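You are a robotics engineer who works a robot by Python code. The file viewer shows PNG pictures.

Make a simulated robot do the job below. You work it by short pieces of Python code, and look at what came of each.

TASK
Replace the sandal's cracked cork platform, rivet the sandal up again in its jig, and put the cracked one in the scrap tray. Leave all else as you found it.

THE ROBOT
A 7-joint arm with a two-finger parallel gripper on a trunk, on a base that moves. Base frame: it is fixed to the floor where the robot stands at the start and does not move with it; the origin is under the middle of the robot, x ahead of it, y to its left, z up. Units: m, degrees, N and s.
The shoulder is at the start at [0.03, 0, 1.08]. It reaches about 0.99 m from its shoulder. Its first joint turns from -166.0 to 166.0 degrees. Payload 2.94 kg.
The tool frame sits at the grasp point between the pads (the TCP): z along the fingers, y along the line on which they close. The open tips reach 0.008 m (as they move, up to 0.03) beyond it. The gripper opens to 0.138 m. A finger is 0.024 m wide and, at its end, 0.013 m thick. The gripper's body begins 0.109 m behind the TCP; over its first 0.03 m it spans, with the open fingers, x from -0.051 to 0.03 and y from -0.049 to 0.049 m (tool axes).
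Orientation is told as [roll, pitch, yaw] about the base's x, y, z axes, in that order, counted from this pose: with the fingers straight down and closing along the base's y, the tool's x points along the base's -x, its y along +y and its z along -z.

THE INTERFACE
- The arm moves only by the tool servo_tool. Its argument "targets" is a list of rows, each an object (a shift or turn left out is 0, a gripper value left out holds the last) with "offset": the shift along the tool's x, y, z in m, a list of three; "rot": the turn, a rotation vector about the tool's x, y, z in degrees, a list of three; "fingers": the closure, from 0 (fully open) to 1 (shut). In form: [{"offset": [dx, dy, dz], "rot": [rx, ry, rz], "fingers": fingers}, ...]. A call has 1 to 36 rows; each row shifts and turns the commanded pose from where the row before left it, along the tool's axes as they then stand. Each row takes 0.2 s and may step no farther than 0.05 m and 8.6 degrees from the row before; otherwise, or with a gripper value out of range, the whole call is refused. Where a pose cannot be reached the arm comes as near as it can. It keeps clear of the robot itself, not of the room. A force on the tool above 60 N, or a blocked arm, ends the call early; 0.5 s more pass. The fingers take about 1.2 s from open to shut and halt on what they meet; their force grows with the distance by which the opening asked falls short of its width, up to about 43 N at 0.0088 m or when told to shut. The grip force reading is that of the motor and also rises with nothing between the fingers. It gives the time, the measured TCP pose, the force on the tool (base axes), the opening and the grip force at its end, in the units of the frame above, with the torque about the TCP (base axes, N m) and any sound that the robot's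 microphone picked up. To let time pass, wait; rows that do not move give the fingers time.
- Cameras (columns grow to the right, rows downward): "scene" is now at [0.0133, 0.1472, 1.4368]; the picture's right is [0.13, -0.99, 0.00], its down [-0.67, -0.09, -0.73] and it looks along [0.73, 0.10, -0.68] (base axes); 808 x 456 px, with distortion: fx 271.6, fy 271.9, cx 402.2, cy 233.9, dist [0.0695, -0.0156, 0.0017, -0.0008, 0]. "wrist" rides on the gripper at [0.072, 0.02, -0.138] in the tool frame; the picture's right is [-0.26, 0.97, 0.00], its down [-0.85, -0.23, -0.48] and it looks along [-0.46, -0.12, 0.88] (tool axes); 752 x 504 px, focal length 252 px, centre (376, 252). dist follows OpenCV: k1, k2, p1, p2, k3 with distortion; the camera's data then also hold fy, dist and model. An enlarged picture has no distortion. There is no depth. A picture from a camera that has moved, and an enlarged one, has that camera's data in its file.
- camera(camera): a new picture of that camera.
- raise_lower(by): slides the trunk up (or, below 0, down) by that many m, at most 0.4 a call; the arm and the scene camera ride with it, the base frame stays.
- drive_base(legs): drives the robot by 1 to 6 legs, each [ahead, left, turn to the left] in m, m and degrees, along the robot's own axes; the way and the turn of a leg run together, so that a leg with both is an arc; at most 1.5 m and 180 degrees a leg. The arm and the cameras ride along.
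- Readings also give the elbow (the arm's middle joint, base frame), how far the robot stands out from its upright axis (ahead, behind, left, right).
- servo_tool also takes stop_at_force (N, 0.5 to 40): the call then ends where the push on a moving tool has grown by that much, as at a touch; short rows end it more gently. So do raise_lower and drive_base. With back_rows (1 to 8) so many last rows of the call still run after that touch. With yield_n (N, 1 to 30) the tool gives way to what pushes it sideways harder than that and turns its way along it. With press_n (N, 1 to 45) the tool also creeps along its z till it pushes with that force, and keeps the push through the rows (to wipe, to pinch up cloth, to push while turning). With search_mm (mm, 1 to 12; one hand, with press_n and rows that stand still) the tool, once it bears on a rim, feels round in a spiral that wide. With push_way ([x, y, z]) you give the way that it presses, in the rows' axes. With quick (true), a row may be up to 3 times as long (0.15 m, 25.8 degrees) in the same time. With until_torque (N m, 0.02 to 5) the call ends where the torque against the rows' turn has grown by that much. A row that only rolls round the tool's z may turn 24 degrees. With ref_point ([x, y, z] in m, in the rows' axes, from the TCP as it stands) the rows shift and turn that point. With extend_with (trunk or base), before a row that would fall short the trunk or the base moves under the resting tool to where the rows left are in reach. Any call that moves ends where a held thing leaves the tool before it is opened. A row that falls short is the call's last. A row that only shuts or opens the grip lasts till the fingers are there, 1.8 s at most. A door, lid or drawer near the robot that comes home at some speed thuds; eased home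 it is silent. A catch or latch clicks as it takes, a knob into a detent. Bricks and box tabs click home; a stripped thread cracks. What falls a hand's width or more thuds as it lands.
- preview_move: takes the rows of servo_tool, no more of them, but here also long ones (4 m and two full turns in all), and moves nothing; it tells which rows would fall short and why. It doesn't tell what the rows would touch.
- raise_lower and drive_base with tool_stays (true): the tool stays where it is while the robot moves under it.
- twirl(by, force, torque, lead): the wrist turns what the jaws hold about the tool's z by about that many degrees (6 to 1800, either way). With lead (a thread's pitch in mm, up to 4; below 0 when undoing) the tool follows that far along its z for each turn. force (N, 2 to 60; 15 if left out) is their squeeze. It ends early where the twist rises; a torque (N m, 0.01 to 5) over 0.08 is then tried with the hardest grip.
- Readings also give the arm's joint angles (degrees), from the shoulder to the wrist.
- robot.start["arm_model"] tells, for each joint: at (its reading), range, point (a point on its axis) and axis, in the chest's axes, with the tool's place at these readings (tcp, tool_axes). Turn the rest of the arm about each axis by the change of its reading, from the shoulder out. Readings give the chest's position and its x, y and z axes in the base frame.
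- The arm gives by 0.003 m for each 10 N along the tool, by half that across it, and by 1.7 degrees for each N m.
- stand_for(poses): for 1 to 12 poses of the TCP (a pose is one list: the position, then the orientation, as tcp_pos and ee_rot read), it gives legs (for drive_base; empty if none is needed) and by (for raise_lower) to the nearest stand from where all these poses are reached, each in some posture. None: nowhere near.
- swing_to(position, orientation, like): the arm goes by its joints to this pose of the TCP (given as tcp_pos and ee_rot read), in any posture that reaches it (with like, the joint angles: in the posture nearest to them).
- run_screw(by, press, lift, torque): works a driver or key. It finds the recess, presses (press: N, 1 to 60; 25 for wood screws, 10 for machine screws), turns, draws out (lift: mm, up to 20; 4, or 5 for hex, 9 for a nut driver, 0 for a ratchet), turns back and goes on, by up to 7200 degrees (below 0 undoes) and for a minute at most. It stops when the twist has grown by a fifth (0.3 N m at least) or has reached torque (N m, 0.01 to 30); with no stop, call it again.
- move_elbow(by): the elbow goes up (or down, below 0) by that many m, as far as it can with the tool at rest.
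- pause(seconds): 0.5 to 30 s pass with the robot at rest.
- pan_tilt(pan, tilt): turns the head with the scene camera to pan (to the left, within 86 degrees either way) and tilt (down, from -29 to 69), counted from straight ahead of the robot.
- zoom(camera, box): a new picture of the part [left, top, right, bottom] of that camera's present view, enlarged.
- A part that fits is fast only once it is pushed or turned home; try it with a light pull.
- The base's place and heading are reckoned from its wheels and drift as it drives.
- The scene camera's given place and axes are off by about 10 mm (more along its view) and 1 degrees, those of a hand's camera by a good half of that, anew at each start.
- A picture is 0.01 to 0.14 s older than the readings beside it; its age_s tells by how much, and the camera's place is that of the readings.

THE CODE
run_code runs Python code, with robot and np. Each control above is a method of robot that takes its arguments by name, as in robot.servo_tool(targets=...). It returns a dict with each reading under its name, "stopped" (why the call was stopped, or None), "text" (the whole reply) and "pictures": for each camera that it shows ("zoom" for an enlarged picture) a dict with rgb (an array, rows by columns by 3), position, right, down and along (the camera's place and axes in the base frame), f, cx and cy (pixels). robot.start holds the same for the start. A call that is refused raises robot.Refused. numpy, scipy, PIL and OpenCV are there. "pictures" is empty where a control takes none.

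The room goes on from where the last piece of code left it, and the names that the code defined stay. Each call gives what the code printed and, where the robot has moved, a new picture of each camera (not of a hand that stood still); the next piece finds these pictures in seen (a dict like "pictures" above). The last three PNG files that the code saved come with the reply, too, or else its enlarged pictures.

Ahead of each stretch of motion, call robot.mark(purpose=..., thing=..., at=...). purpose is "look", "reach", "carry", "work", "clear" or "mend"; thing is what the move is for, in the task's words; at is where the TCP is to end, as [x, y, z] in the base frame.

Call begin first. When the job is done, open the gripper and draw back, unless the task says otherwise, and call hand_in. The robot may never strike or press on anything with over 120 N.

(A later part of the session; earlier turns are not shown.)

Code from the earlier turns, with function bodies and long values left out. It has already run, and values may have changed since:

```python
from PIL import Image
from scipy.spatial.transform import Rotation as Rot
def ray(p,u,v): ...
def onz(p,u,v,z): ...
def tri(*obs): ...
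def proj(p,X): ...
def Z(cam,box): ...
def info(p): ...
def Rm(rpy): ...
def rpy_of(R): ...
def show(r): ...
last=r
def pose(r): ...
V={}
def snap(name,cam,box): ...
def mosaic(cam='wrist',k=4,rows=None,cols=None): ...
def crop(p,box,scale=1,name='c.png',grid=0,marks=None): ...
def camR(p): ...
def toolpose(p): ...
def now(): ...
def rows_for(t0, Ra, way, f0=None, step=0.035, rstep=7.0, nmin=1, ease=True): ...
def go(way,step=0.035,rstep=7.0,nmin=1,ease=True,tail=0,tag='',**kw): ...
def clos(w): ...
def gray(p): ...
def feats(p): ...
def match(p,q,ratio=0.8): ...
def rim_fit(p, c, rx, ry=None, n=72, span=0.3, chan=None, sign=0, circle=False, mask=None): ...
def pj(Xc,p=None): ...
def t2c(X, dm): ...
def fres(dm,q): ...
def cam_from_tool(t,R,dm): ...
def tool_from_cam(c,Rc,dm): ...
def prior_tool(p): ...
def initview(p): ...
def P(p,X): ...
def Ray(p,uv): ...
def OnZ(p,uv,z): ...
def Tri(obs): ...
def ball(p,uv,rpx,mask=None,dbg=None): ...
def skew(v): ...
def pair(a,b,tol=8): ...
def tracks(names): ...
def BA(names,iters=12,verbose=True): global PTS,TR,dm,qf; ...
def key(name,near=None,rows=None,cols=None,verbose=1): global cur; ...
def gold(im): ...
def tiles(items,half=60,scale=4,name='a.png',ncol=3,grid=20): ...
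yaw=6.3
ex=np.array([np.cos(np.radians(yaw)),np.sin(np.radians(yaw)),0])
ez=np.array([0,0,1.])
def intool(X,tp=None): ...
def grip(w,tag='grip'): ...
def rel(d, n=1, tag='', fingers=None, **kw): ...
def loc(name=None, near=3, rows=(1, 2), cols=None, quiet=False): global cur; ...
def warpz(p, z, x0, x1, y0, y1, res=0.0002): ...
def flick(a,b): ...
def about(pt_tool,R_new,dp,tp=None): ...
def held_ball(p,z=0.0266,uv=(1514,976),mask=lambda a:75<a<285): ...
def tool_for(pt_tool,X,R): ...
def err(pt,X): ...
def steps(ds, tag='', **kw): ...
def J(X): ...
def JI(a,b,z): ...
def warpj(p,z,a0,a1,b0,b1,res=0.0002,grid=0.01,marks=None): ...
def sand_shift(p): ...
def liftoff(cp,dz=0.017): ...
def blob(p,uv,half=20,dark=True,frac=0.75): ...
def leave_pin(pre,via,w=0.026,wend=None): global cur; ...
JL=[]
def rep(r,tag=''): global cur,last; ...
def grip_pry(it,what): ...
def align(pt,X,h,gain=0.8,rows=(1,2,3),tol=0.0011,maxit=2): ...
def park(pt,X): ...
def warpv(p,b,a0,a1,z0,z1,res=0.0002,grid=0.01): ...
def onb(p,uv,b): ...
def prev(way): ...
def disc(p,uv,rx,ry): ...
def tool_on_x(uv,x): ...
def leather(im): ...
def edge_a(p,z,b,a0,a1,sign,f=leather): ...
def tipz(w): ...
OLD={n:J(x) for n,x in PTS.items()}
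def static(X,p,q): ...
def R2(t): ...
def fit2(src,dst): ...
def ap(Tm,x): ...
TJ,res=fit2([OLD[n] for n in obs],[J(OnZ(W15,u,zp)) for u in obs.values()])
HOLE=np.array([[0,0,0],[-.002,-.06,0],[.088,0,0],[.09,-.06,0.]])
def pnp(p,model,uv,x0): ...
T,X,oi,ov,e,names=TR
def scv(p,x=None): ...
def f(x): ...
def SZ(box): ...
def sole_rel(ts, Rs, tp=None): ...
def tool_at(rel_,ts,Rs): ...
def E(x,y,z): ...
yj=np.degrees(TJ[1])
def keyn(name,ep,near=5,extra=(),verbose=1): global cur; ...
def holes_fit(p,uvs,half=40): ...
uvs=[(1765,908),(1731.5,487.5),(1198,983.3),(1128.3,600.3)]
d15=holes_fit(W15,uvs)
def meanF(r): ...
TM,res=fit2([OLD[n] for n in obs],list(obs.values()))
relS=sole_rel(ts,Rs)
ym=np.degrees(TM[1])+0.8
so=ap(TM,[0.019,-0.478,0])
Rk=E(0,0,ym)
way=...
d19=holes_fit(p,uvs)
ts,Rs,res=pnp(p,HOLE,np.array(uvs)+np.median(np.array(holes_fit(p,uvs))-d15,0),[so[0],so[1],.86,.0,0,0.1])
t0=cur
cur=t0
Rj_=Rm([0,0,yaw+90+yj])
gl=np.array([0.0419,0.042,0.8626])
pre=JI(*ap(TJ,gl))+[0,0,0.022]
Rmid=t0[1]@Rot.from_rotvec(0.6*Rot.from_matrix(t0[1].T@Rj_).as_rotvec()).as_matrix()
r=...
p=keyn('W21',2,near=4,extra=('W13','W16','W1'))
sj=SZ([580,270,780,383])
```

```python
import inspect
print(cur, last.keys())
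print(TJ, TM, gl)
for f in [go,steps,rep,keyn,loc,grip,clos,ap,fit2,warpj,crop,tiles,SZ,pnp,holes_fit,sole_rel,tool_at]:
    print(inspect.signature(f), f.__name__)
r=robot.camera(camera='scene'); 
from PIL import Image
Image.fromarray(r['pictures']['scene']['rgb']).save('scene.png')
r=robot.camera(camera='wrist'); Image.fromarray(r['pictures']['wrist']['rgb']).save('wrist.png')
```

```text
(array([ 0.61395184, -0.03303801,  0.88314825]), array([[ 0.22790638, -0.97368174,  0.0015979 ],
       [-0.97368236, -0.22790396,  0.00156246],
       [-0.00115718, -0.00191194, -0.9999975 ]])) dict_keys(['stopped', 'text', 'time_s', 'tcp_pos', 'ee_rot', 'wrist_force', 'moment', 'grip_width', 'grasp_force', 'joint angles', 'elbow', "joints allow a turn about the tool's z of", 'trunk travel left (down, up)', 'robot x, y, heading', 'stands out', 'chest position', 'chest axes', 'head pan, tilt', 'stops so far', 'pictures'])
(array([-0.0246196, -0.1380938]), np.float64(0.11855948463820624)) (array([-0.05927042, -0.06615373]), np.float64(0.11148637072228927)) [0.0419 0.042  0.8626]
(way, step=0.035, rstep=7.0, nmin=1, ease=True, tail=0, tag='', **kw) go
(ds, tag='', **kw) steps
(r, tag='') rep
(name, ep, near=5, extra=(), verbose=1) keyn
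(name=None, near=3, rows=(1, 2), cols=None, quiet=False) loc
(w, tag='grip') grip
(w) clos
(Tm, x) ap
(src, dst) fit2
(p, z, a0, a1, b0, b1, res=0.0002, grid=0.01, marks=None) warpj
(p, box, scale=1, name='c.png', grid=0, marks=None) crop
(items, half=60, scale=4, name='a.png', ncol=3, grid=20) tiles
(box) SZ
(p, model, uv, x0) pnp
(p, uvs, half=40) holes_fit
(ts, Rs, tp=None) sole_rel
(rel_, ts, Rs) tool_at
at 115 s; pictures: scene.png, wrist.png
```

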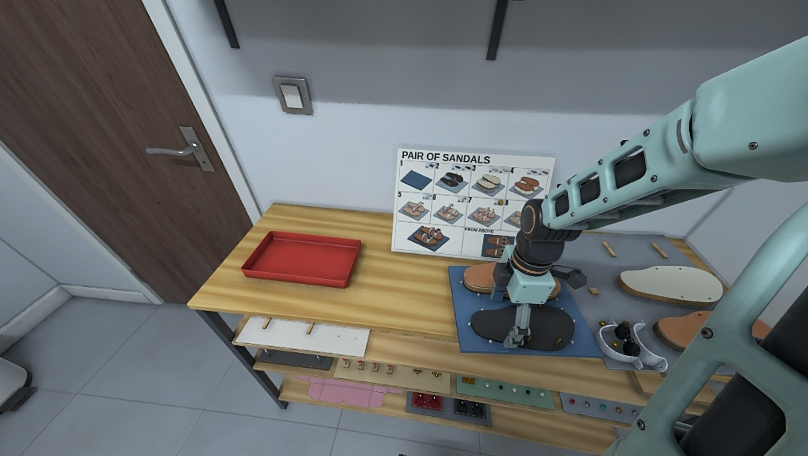

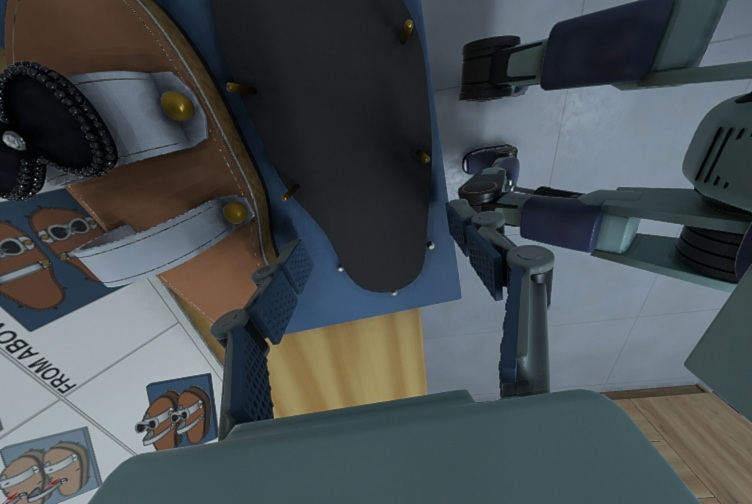

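```python
p=V['W21']
crop(p,[0,0,3008,2016],0.45,'a.png',200)
s=SZ([400,200,740,392]); Image.fromarray(s['rgb']).save('b.png')
print(last['text'])
```

```text
time_s: 115.1
tcp_pos: [0.6155, -0.0314, 0.882]
ee_rot: [0.0, 0.0, 103.2]
wrist_force: [0.1, 1.0, 0.3]
moment: [-0.02, 0.03, -0.01]
grip_width: 0.1016
grasp_force: 0.2
joint angles: [27.4, 15.8, 25.7, 130.1, -11.6, 36.0, -90.1]
elbow: [0.3859, -0.0785, 1.4185]
joints allow a turn about the tool's z of: [330.0, -130.0]
trunk travel left (down, up): [-0.3, 0.154]
robot x, y, heading: [0.2266, -0.0475, 6.5]
stands out: [0.458, 0.283, 0.283, 0.283]
chest position: [0.2321, -0.0498, 1.0791]
chest axes: [[0.9941, 0.1083, 0.0001], [-0.1083, 0.9941, 0.0], [-0.0001, 0.0, 1.0]]
head pan, tilt: [7.5, 42.7]
stops so far: 1, the hardest at 68 N
at 115 s; pictures: a.png, b.png
```

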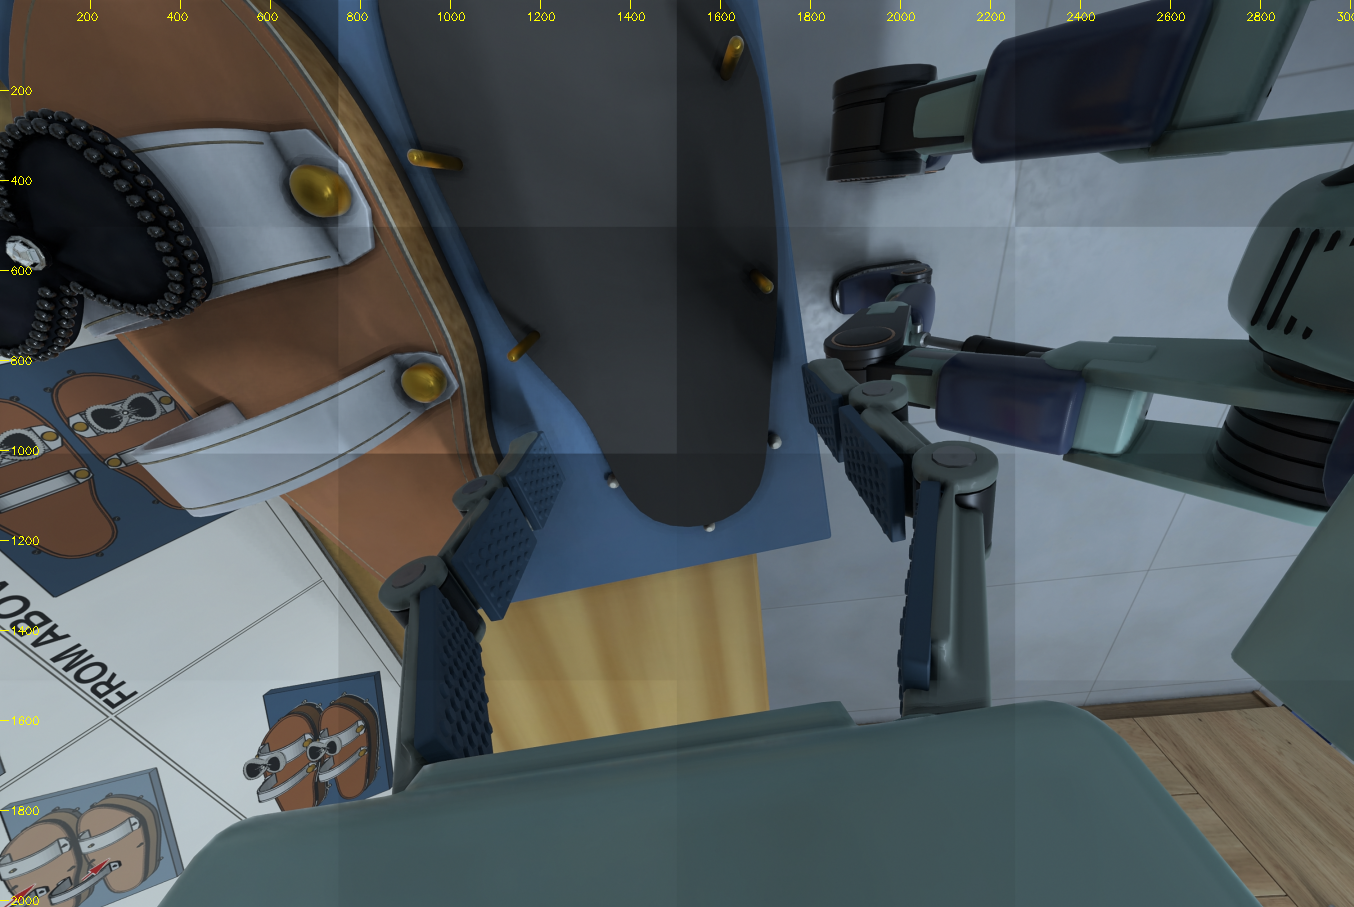

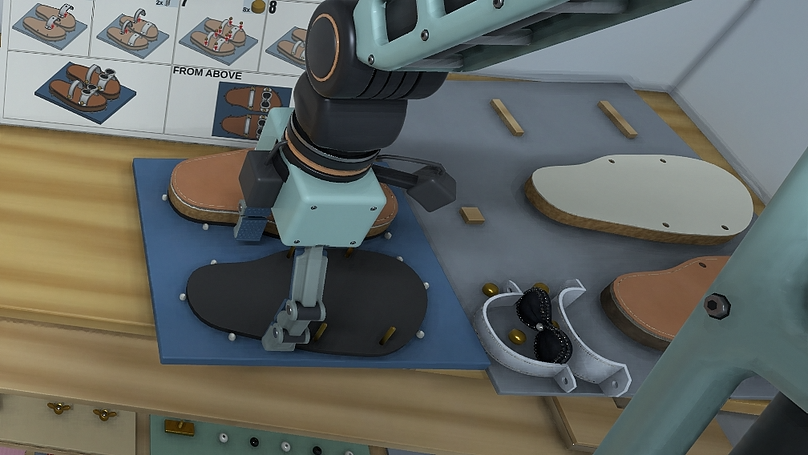

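```python
Rj=cur[1].copy()
tgt=JI(*ap(TJ,gl))+0.001*ex
Rg=Rm([0,0,96.3+np.degrees(TJ[1])])
print(J(tgt),J(cur[0]))
robot.mark(purpose='mend',thing='displaced jig',at=tgt.tolist())
r=go([(tgt,Rg,None)],step=0.008,tag='down',stop_at_force=4)
p=loc('tmp',rows=None)
crop(p,[700,400,2300,1500],0.8,'a.png',100)
print(J(cur[0]))
```

```text
[ 0.01301843 -0.09143262  0.8626    ] [ 0.01287164 -0.09013837  0.88314825]
down t 116.4 pos [ 0.6129 -0.0355  0.8634] rpy [-1.0000e-01 -5.0000e-02  1.0317e+02] F [0.6, 0.7, 0.0] M [0.03, -0.03, 0.02] w 0.1016 g 0.1 q [26.2, 18.6, 24.3, 130.8, -14.0, 32.8, -88.1] stop  ['stops so far: 1, the hardest at 68 N']
loc [ 0.614  -0.0341  0.8634] [-7.0000e-02 -5.0000e-02  1.0319e+02] -prior [-0.1 -0.3 -0.4] inl 260 / 296 med 0.3
[ 0.01279996 -0.09123545  0.86342783]
at 116 s; pictures: scene, wrist, a.png
```

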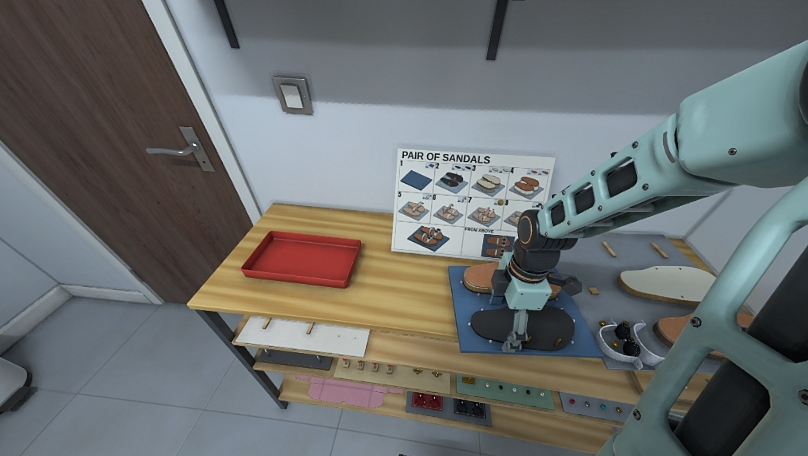

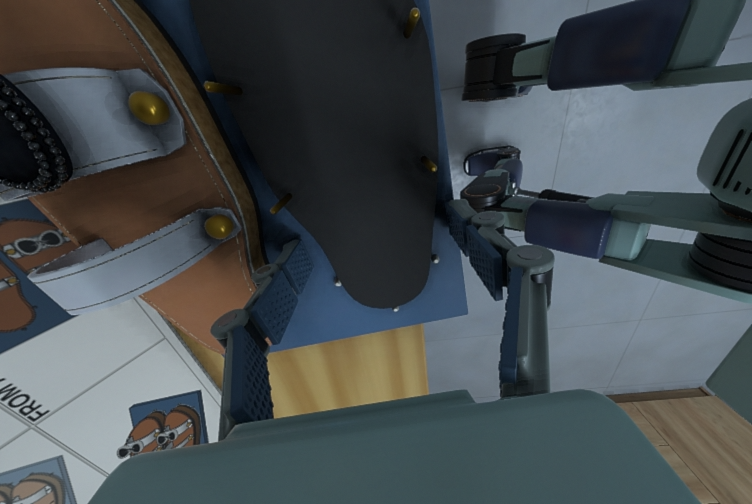

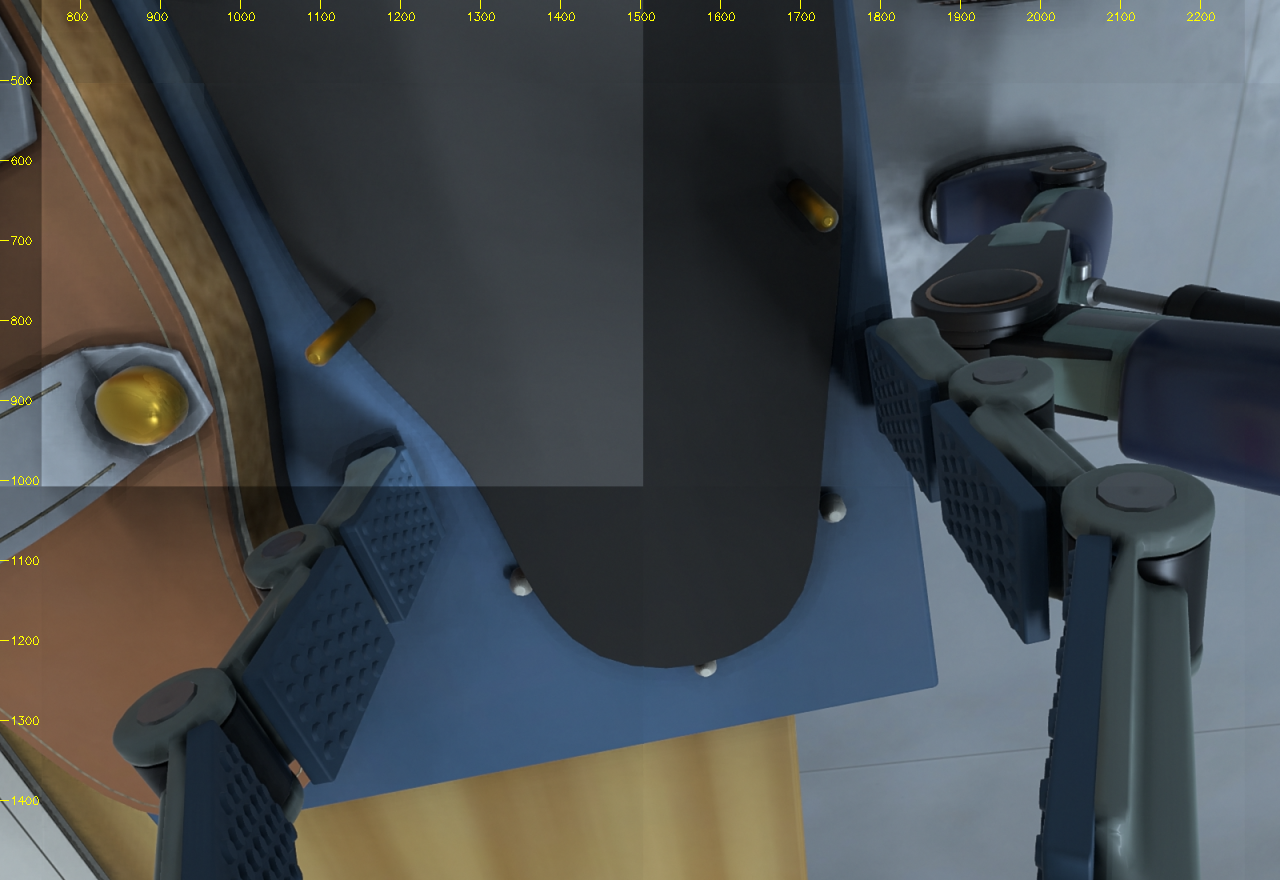

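```python
r=grip(0.076)
p=loc('tmp',rows=None)
crop(p,[700,400,2300,1500],0.8,'a.png',100)
print(J(cur[0]))
```

```text
grip t 117.2 pos [ 0.6136 -0.0356  0.864 ] rpy [-4.0000e-02 -5.0000e-02  1.0323e+02] F [-0.1, -0.8, -0.9] M [-0.01, 0.07, 0.02] w 0.0877 g 42.7 q [26.1, 18.7, 24.3, 130.7, -14.0, 33.0, -88.1] stop  ['mean force: [-0.37, 0.17, 0.46]', 'stops so far: 1, the hardest at 68 N']
loc [ 0.6137 -0.0344  0.8638] [ 7.0000e-02 -5.0000e-02  1.0318e+02] -prior [-0.6 -0.3 -0.5] inl 250 / 283 med 0.29
[ 0.01248382 -0.09143372  0.86378746]
at 117 s; pictures: scene, wrist, a.png
```

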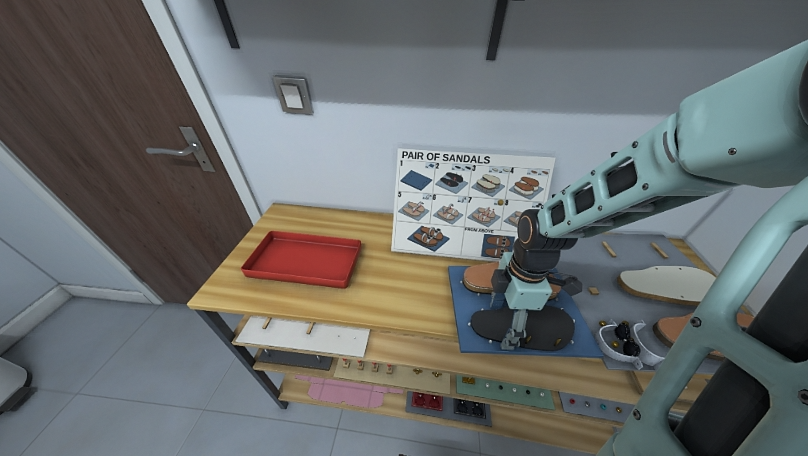

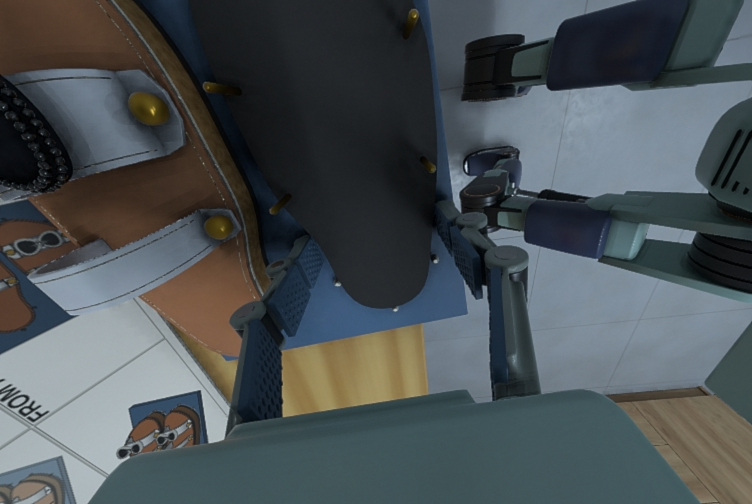

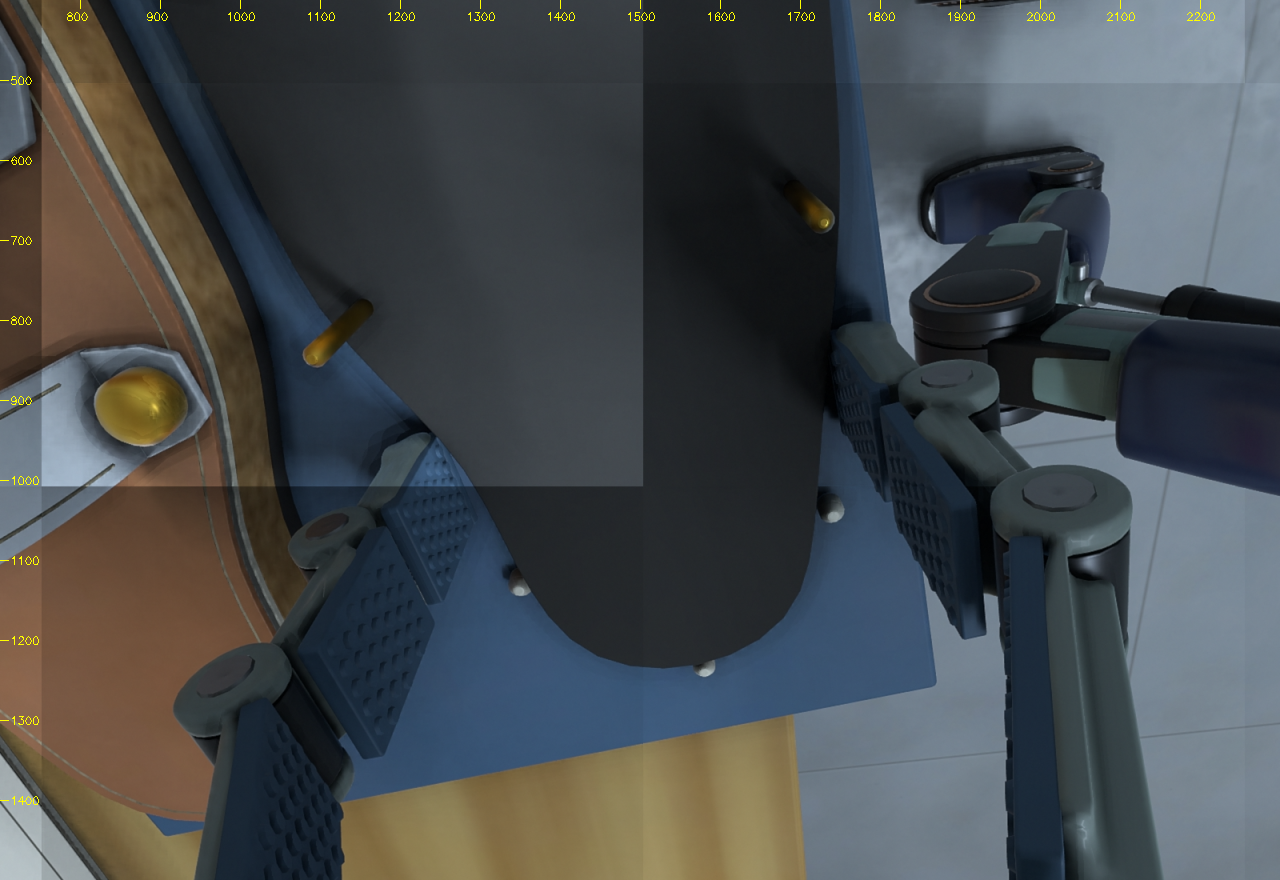

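```python
t0,R0=cur
eb=np.array([-np.sin(np.radians(6.3)+TJ[1]),np.cos(np.radians(6.3)+TJ[1]),0])
gfinal=np.array([gl[0]-0.004,gl[1],0.8628])
robot.mark(purpose='mend',thing='displaced jig',at=JI(*gfinal).tolist())
r=go([(t0-0.001*ez+0.002*eb,R0,None),(t0-0.001*ez+0.035*eb+0.003*ex,R0,None)],step=0.006,tag='drag1',stop_at_force=20)
p=loc('tmp',rows=None)
crop(p,[300,0,2300,1500],0.6,'a.png',100)
print(J(cur[0]))
s=SZ([400,200,740,392]); Image.fromarray(s['rgb']).save('b.png')
```

```text
drag1 t 118.5 pos [ 0.6131 -0.031   0.8645] rpy [-0.82 -0.16 -0.24] F [-0.8, 0.6, 3.9] M [-0.16, 0.0, -0.22] w 0.0877 g 42.5 q [24.6, 18.5, 23.8, 130.9, -15.0, 32.9, -85.9] stop stopped in row 4: the force on the tool changed by as much a ['stops so far: 1, the hardest at 68 N']
Traceback (most recent call last):
  File "code98", line 6, in <module>
    p=loc('tmp',rows=None)
  File "code22", line 21, in loc
    for fs in (10,3,1): s=least_squares(f,x,loss='cauchy',f_scale=fs,x_scale=1e-3);x=s.x
                          ~~~~~~~~~~~~~^^^^^^^^^^^^^^^^^^^^^^^^^^^^^^^^^^^^^^^^^^^
  File "code22", line 19, in f
    return np.r_[((P(p,XX)-UU)/0.5).ravel(),(t-pt[0])/0.002,Rot.from_matrix(R@pt[1].T).as_rotvec()/0.003]
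                   ~^^^^^^
  File "code15", line 11, in P
    Xc=(np.array(X,float)-p['c'])@p['Rc'];return np.stack([p['cx']+p['f']*Xc[...,0]/Xc[...,2],p['cy']+p['f']*Xc[...,1]/Xc[...,2]],-1)
        ~~~~~~~~~~~~~~~~~^~~~~~~
ValueError: operands could not be broadcast together with shapes (0,) (3,)
at 119 s; pictures: scene, wrist, 986_zoom.png, 987_zoom.png, 988_zoom.png
```

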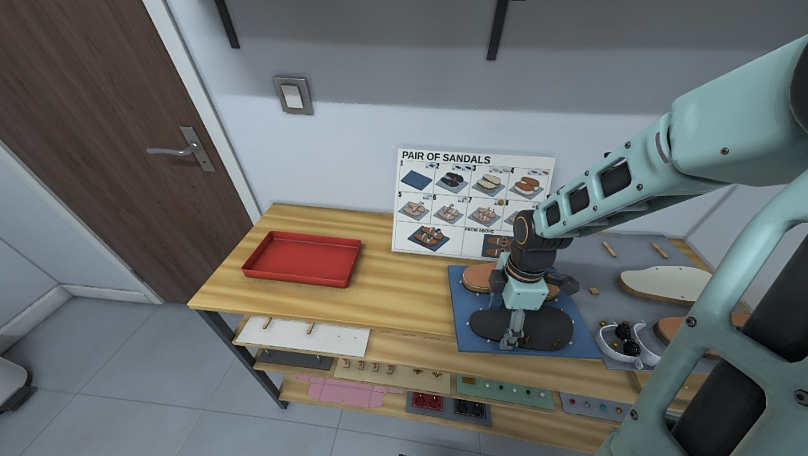

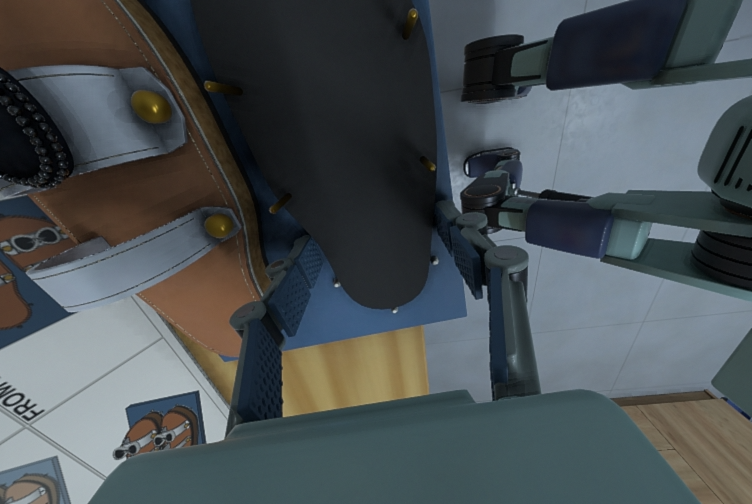

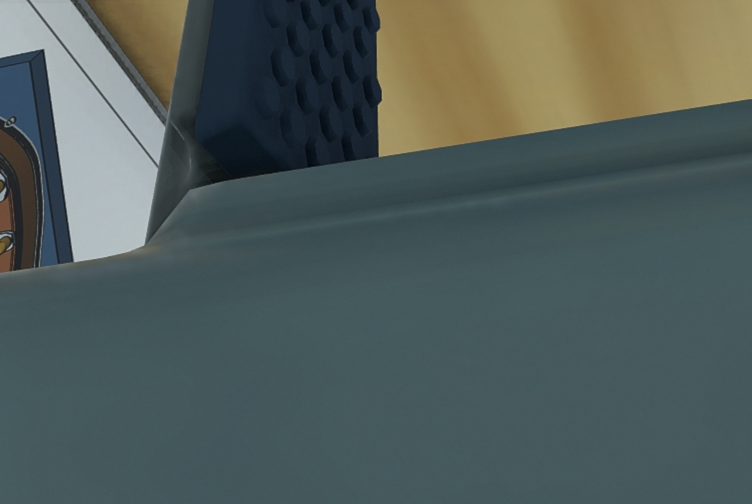

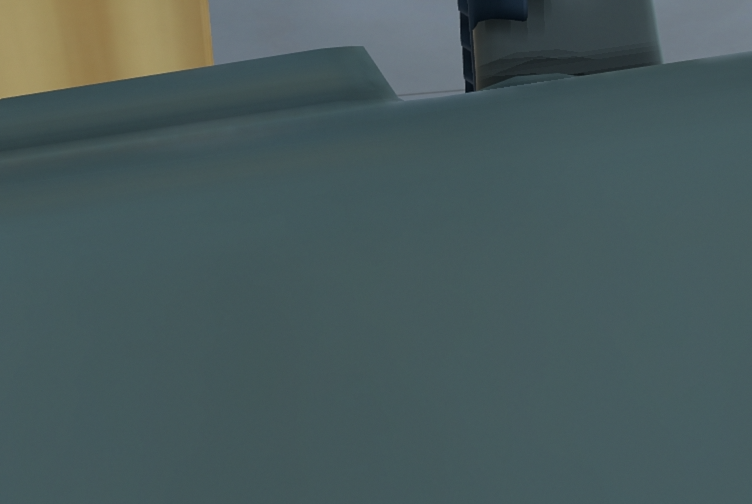

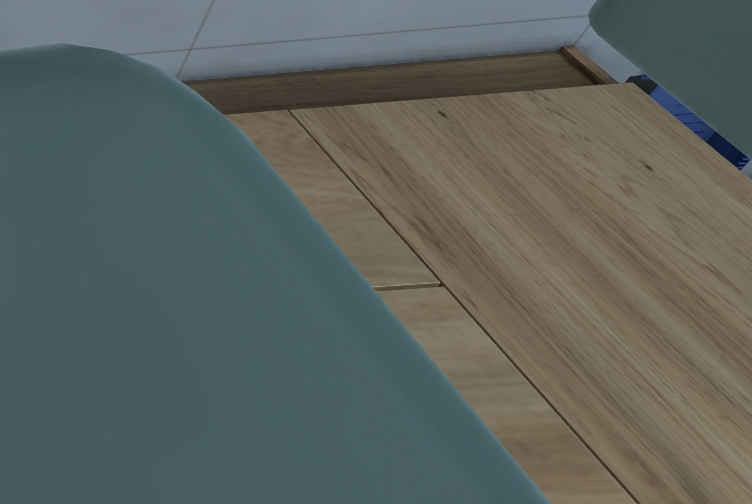

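```python
print(last['text'])
import types
used=set()
for n,f in list(globals().items()):
    if isinstance(f,types.FunctionType) and f.__globals__ is globals():
        def names(c):
            s=set(c.co_names)
            for k in c.co_consts:
                if isinstance(k,types.CodeType): s|=names(k)
            return s
        used|={x for x in names(f.__code__) if x in globals() and not isinstance(globals()[x],(types.FunctionType,types.ModuleType))}
print(sorted(used))
```

```text
time_s: 118.5
tcp_pos: [0.6139, -0.0289, 0.8633]
ee_rot: [0.0, 0.8, 102.9]
wrist_force: [-0.8, 0.6, 3.9]
moment: [-0.16, 0.0, -0.22]
grip_width: 0.0877
grasp_force: 42.5
joint angles: [24.6, 18.5, 23.8, 130.9, -15.0, 32.9, -85.9]
elbow: [0.4048, -0.0771, 1.4107]
joints allow a turn about the tool's z of: [330.0, -130.0]
trunk travel left (down, up): [-0.3, 0.154]
robot x, y, heading: [0.2266, -0.0473, 6.5]
stands out: [0.449, 0.283, 0.283, 0.283]
chest position: [0.2319, -0.0495, 1.0791]
chest axes: [[0.9941, 0.1087, 0.0003], [-0.1087, 0.9941, -0.0002], [-0.0003, 0.0001, 1.0]]
head pan, tilt: [7.5, 42.7]
stops so far: 1, the hardest at 68 N
stopped in row 4: the force on the tool changed by as much as was asked; the commanded pose now lies on the row's line, as far along as the tool got
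['F4', 'JB', 'JL', 'KF', 'LOG', 'MAN', 'MR', 'Mt', 'O', 'PAIR', 'PTS', 'R0', 'Rot', 'Ry', 'T', 'TR', 'V', 'bobs', 'cur', 'dm', 'ds', 'ex', 'ey', 'ez', 'fobs', 'items', 'last', 'lobs', 'qf', 'robot', 'sift', 'ws', 'x', 'yaw', 'z']
at 119 s; pictures: none, as the robot has not moved
```

```python
Rgrip=R0.copy(); tgrip=t0.copy()
R0=np.diag([-1.,1,-1])
cur=now()
print(rpy_of(cur[1]),rpy_of(Rgrip))
p=loc('tmp',rows=None)
crop(p,[700,400,2300,1500],0.8,'a.png',100)
print(J(cur[0]),J(tgrip))
sc=SZ([400,200,740,392]); Image.fromarray(sc['rgb']).save('b.png')
print([ (a[0],a[1]) for a in JL[-12:]])
```

```text
[6.71430234e-02 7.53052653e-01 1.02944301e+02] [ 6.77032382e-02 -5.36791335e-02  1.03181234e+02]
loc [ 0.6129 -0.0306  0.8635] [5.000e-02 6.800e-01 1.029e+02] -prior [-0.7 -0.7 -0.4] inl 251 / 286 med 0.27
[ 0.01204187 -0.08761452  0.86350962] [ 0.01248382 -0.09143372  0.86378746]
[('lift', 94.3), ('', 96.6), ('', 100.3), ('', 101.8), ('lift', 103.5), ('', 108.0), ('down', 109.7), ('open', 110.7), ('', 115.1), ('down', 116.4), ('grip', 117.2), ('drag1', 118.5)]
at 119 s; pictures: a.png, b.png
```

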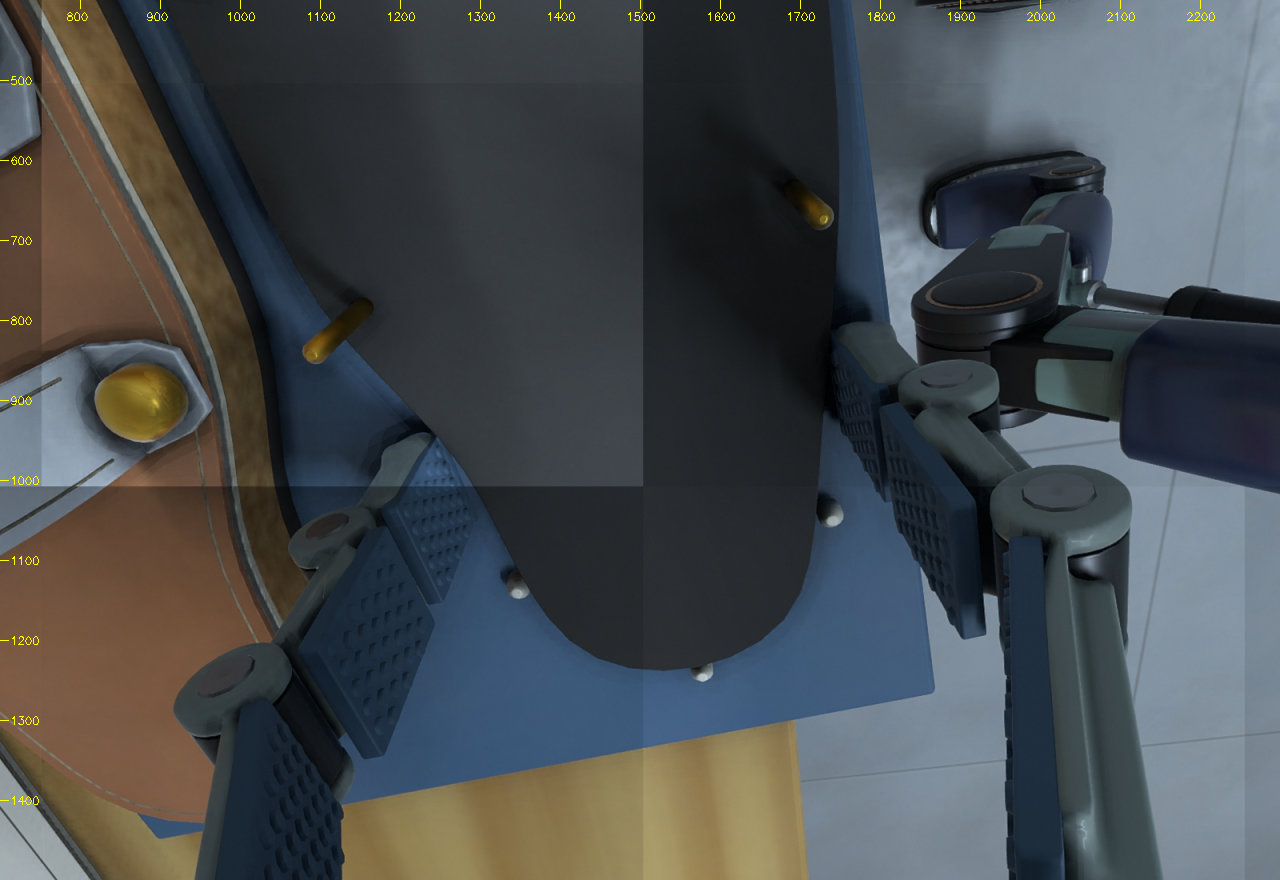

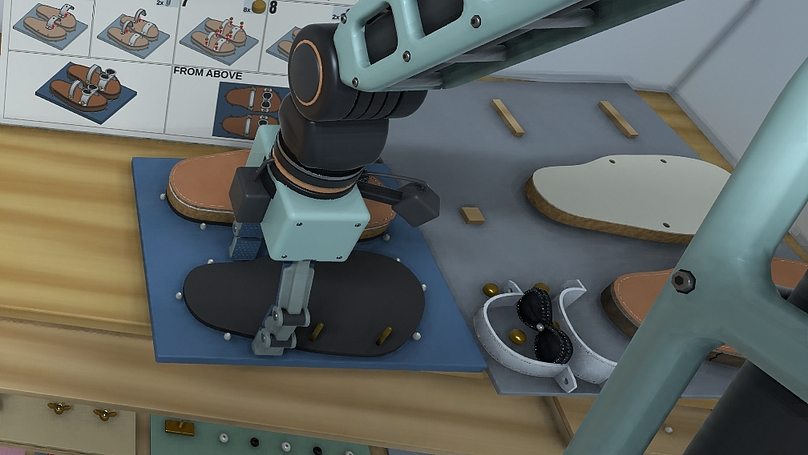

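```python
ta,Ra_=cur
Rb_=Rm([0,-0.1,102.0])
r=go([(ta+0.008*eb,Rm([0,-0.1,102.9]),None),(ta+0.036*eb+0.006*ex,Rb_,None)],step=0.005,tag='drag2',stop_at_force=40)
p=loc('tmp',rows=None)
crop(p,[300,0,2300,1500],0.6,'a.png',100)
print(J(cur[0]))
sc=SZ([400,200,740,392]); Image.fromarray(sc['rgb']).save('b.png')
```

```text
drag2 t 120.8 pos [ 6.114e-01 -4.000e-04  8.644e-01] rpy [ 6.0000e-02 -1.5000e-01  1.0055e+02] F [-0.3, -13.2, 3.4] M [-0.32, 0.07, -0.7] w 0.0871 g 42.7 q [20.6, 18.8, 24.5, 130.6, -13.9, 33.2, -80.0] stop  ['stops so far: 1, the hardest at 68 N']
loc [6.107e-01 6.000e-04 8.638e-01] [  0.16  -0.25 100.59] -prior [-0.7 -0.4 -0. ] inl 215 / 241 med 0.31
[ 0.01334011 -0.05631312  0.86378418]
at 121 s; pictures: scene, wrist, a.png, b.png
```

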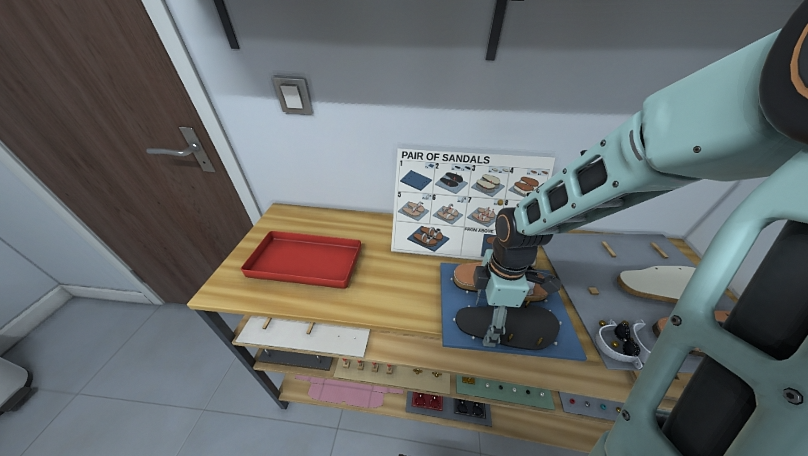

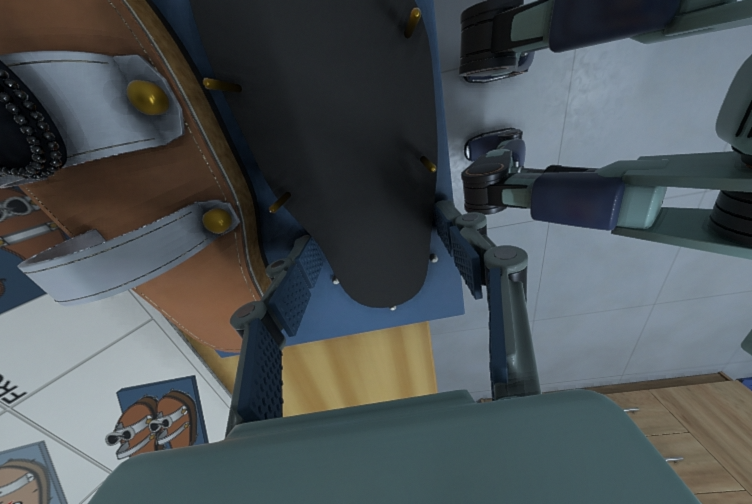

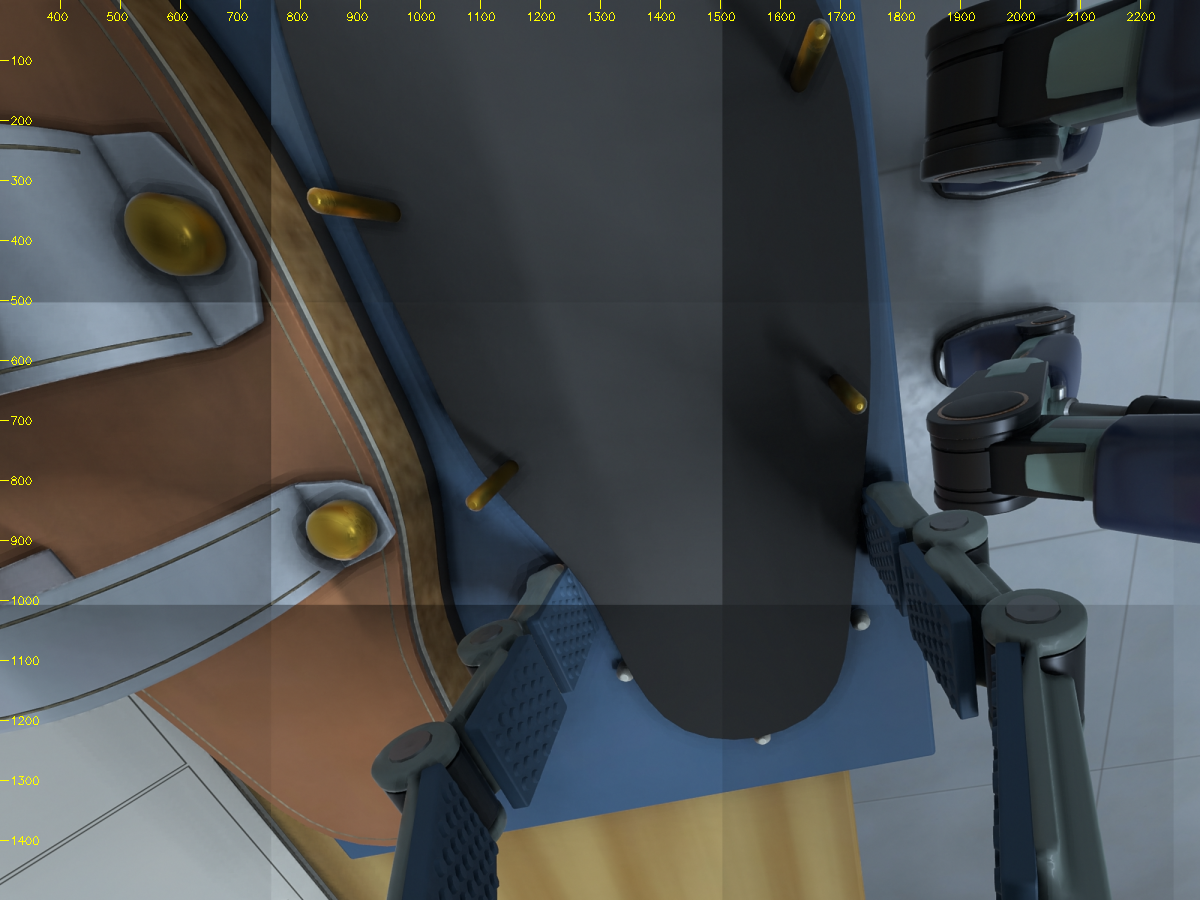

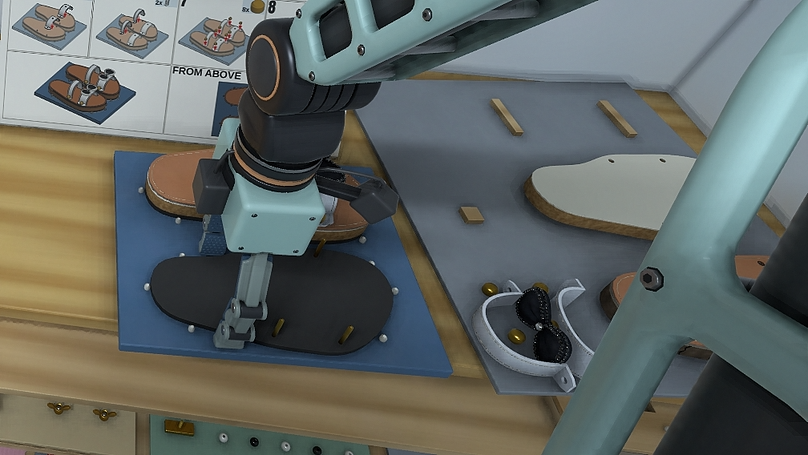

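```python
uvE=(868,882);uvF=(592,390);uvn=(1736,1035)
pts=np.array([J(OnZ(p,uvE,0.8715)),J(OnZ(p,uvF,0.8715)),J(OnZ(p,uvn,0.8405))]);print(pts)
Tn=fit2(np.array([OLD['E'],OLD['F'],OLD['n1']])[:,:2],pts[:,:2]);print(Tn)
print(J(OnZ(p,(1857,1253),0.8355)),J(OnZ(p,(885,1428),0.8355)))
```

```text
[[ 0.09477803 -0.09680604  0.8715    ]
 [ 0.09588062 -0.15631485  0.8715    ]
 [-0.02624092 -0.02907905  0.8405    ]]
((array([-0.02598915, -0.10331494]), np.float64(0.05114278557560179)), array([0.00022081, 0.00038244, 0.00046075]))
[-0.04877759  0.03538262  0.8355    ] [0.18880997 0.04773903 0.8355    ]
at 121 s; pictures: none, as the robot has not moved
```

```python
ta,Ra_=cur
gfinal=np.array([0.0366,0.0449,J(ta)[2]])
Rb_=Rot.from_euler('z',-2.7,degrees=True).as_matrix()@Ra_
r=go([(JI(*gfinal),Rb_,None)],step=0.005,tag='drag3',stop_at_force=35)
p=loc('tmp',rows=None)
crop(p,[0,0,2300,1700],0.55,'a.png',100)
print(J(cur[0]))
sc=SZ([360,200,700,392]); Image.fromarray(sc['rgb']).save('b.png')
```

```text
drag3 t 125.6 pos [0.6192 0.1003 0.8638] rpy [ 0.55  0.26 97.09] F [1.6, -17.3, 0.9] M [-0.44, 0.04, -1.08] w 0.0856 g 37.6 q [4.7, 23.1, 24.1, 123.7, -15.9, 36.7, -60.4] stop  ['stops so far: 1, the hardest at 68 N']
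loc [0.6197 0.1007 0.8638] [ 0.53  0.31 97.13] -prior [-0.9 -0.1 -0.8] inl 321 / 364 med 0.32
[0.03329895 0.04212663 0.86377993]
at 126 s; pictures: scene, wrist, a.png, b.png
```

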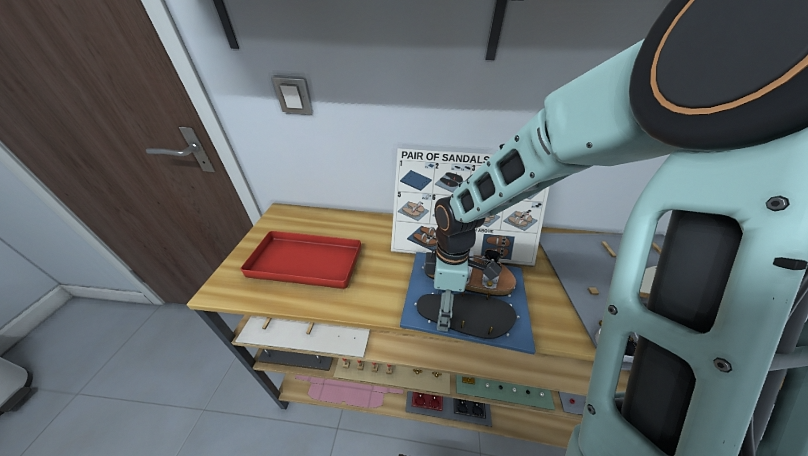

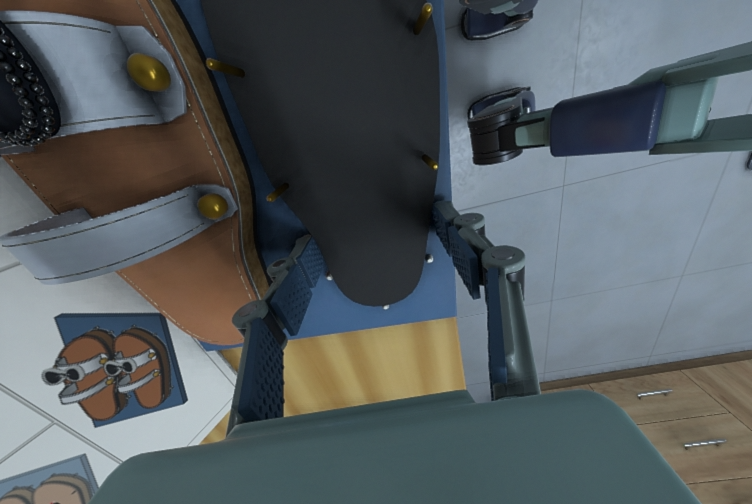

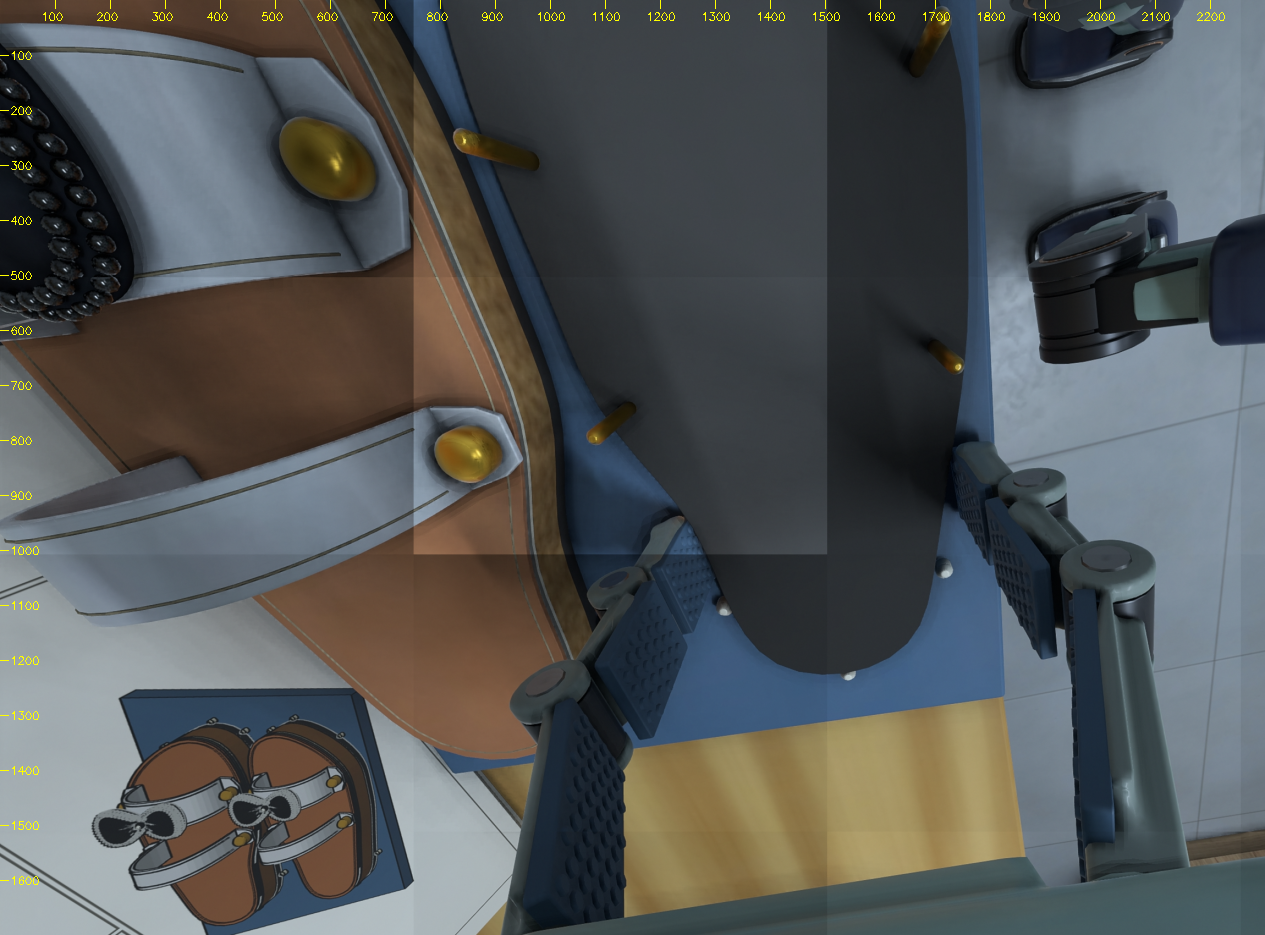

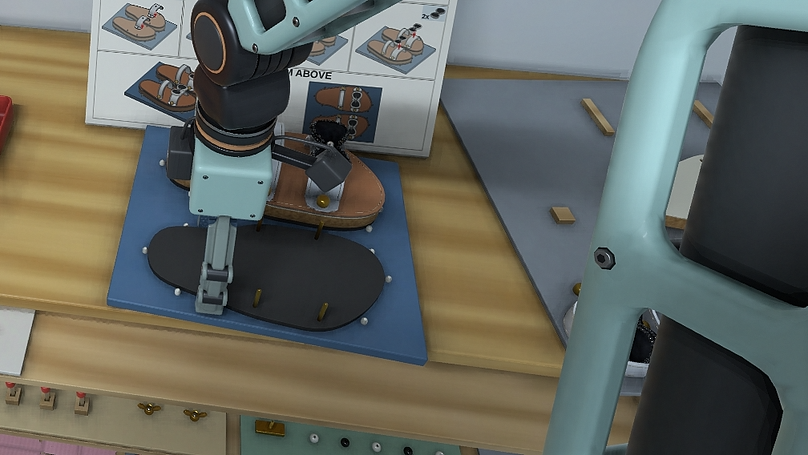

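```python
uvE=(850,824);uvF=(600,288);uvn=(1715,1032)
pts=np.array([J(OnZ(p,uvE,0.8715)),J(OnZ(p,uvF,0.8715)),J(OnZ(p,uvn,0.8405))]);print(pts)
Tn=fit2(np.array([OLD['E'],OLD['F'],OLD['n1']])[:,:2],pts[:,:2]);print(Tn,np.degrees(Tn[0][1]))
print(J(OnZ(p,(1824,1266),0.8355)),J(OnZ(p,(826,1403),0.8355)))
print(ap(Tn[0],np.array([[-0.016,0.141],[0.224,0.141],[0.224,-0.157],[-0.016,-0.157]])))
print('poster edge',J(OnZ(p,(868,1405),0.8238)),J(OnZ(p,(950,1490),0.8238)),J(OnZ(p,(885,1405),0.8238)))
print('table edge',J(OnZ(p,(1826,1290),0.8238)),J(OnZ(p,(1862,1550),0.8238)))
crop(p,[700,1250,1150,1600],3,'a.png',50)
```

```text
[[ 0.10997399 -0.0111941   0.8715    ]
 [ 0.10309446 -0.07048638  0.8715    ]
 [-0.00100021  0.06979671  0.8405    ]]
((array([-0.01062849, -0.00308252]), np.float64(-0.07363308696058549)), array([0.0004874 , 0.00101279, 0.0014907 ])) -4.218865115361323
[-0.01581863  0.13849736  0.8355    ] [0.22098195 0.1215152  0.8355    ]
[[-0.01621225  0.13871248]
 [ 0.22313743  0.1210565 ]
 [ 0.20121459 -0.17613601]
 [-0.03813508 -0.15848003]]
poster edge [0.22543206 0.1356444  0.8238    ] [0.22218399 0.17156356 0.8238    ] [0.2212241  0.13675643 0.8238    ]
table edge [-0.01763963  0.15824353  0.8238    ] [-0.01767068  0.26301761  0.8238    ]
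at 126 s; pictures: a.png
```

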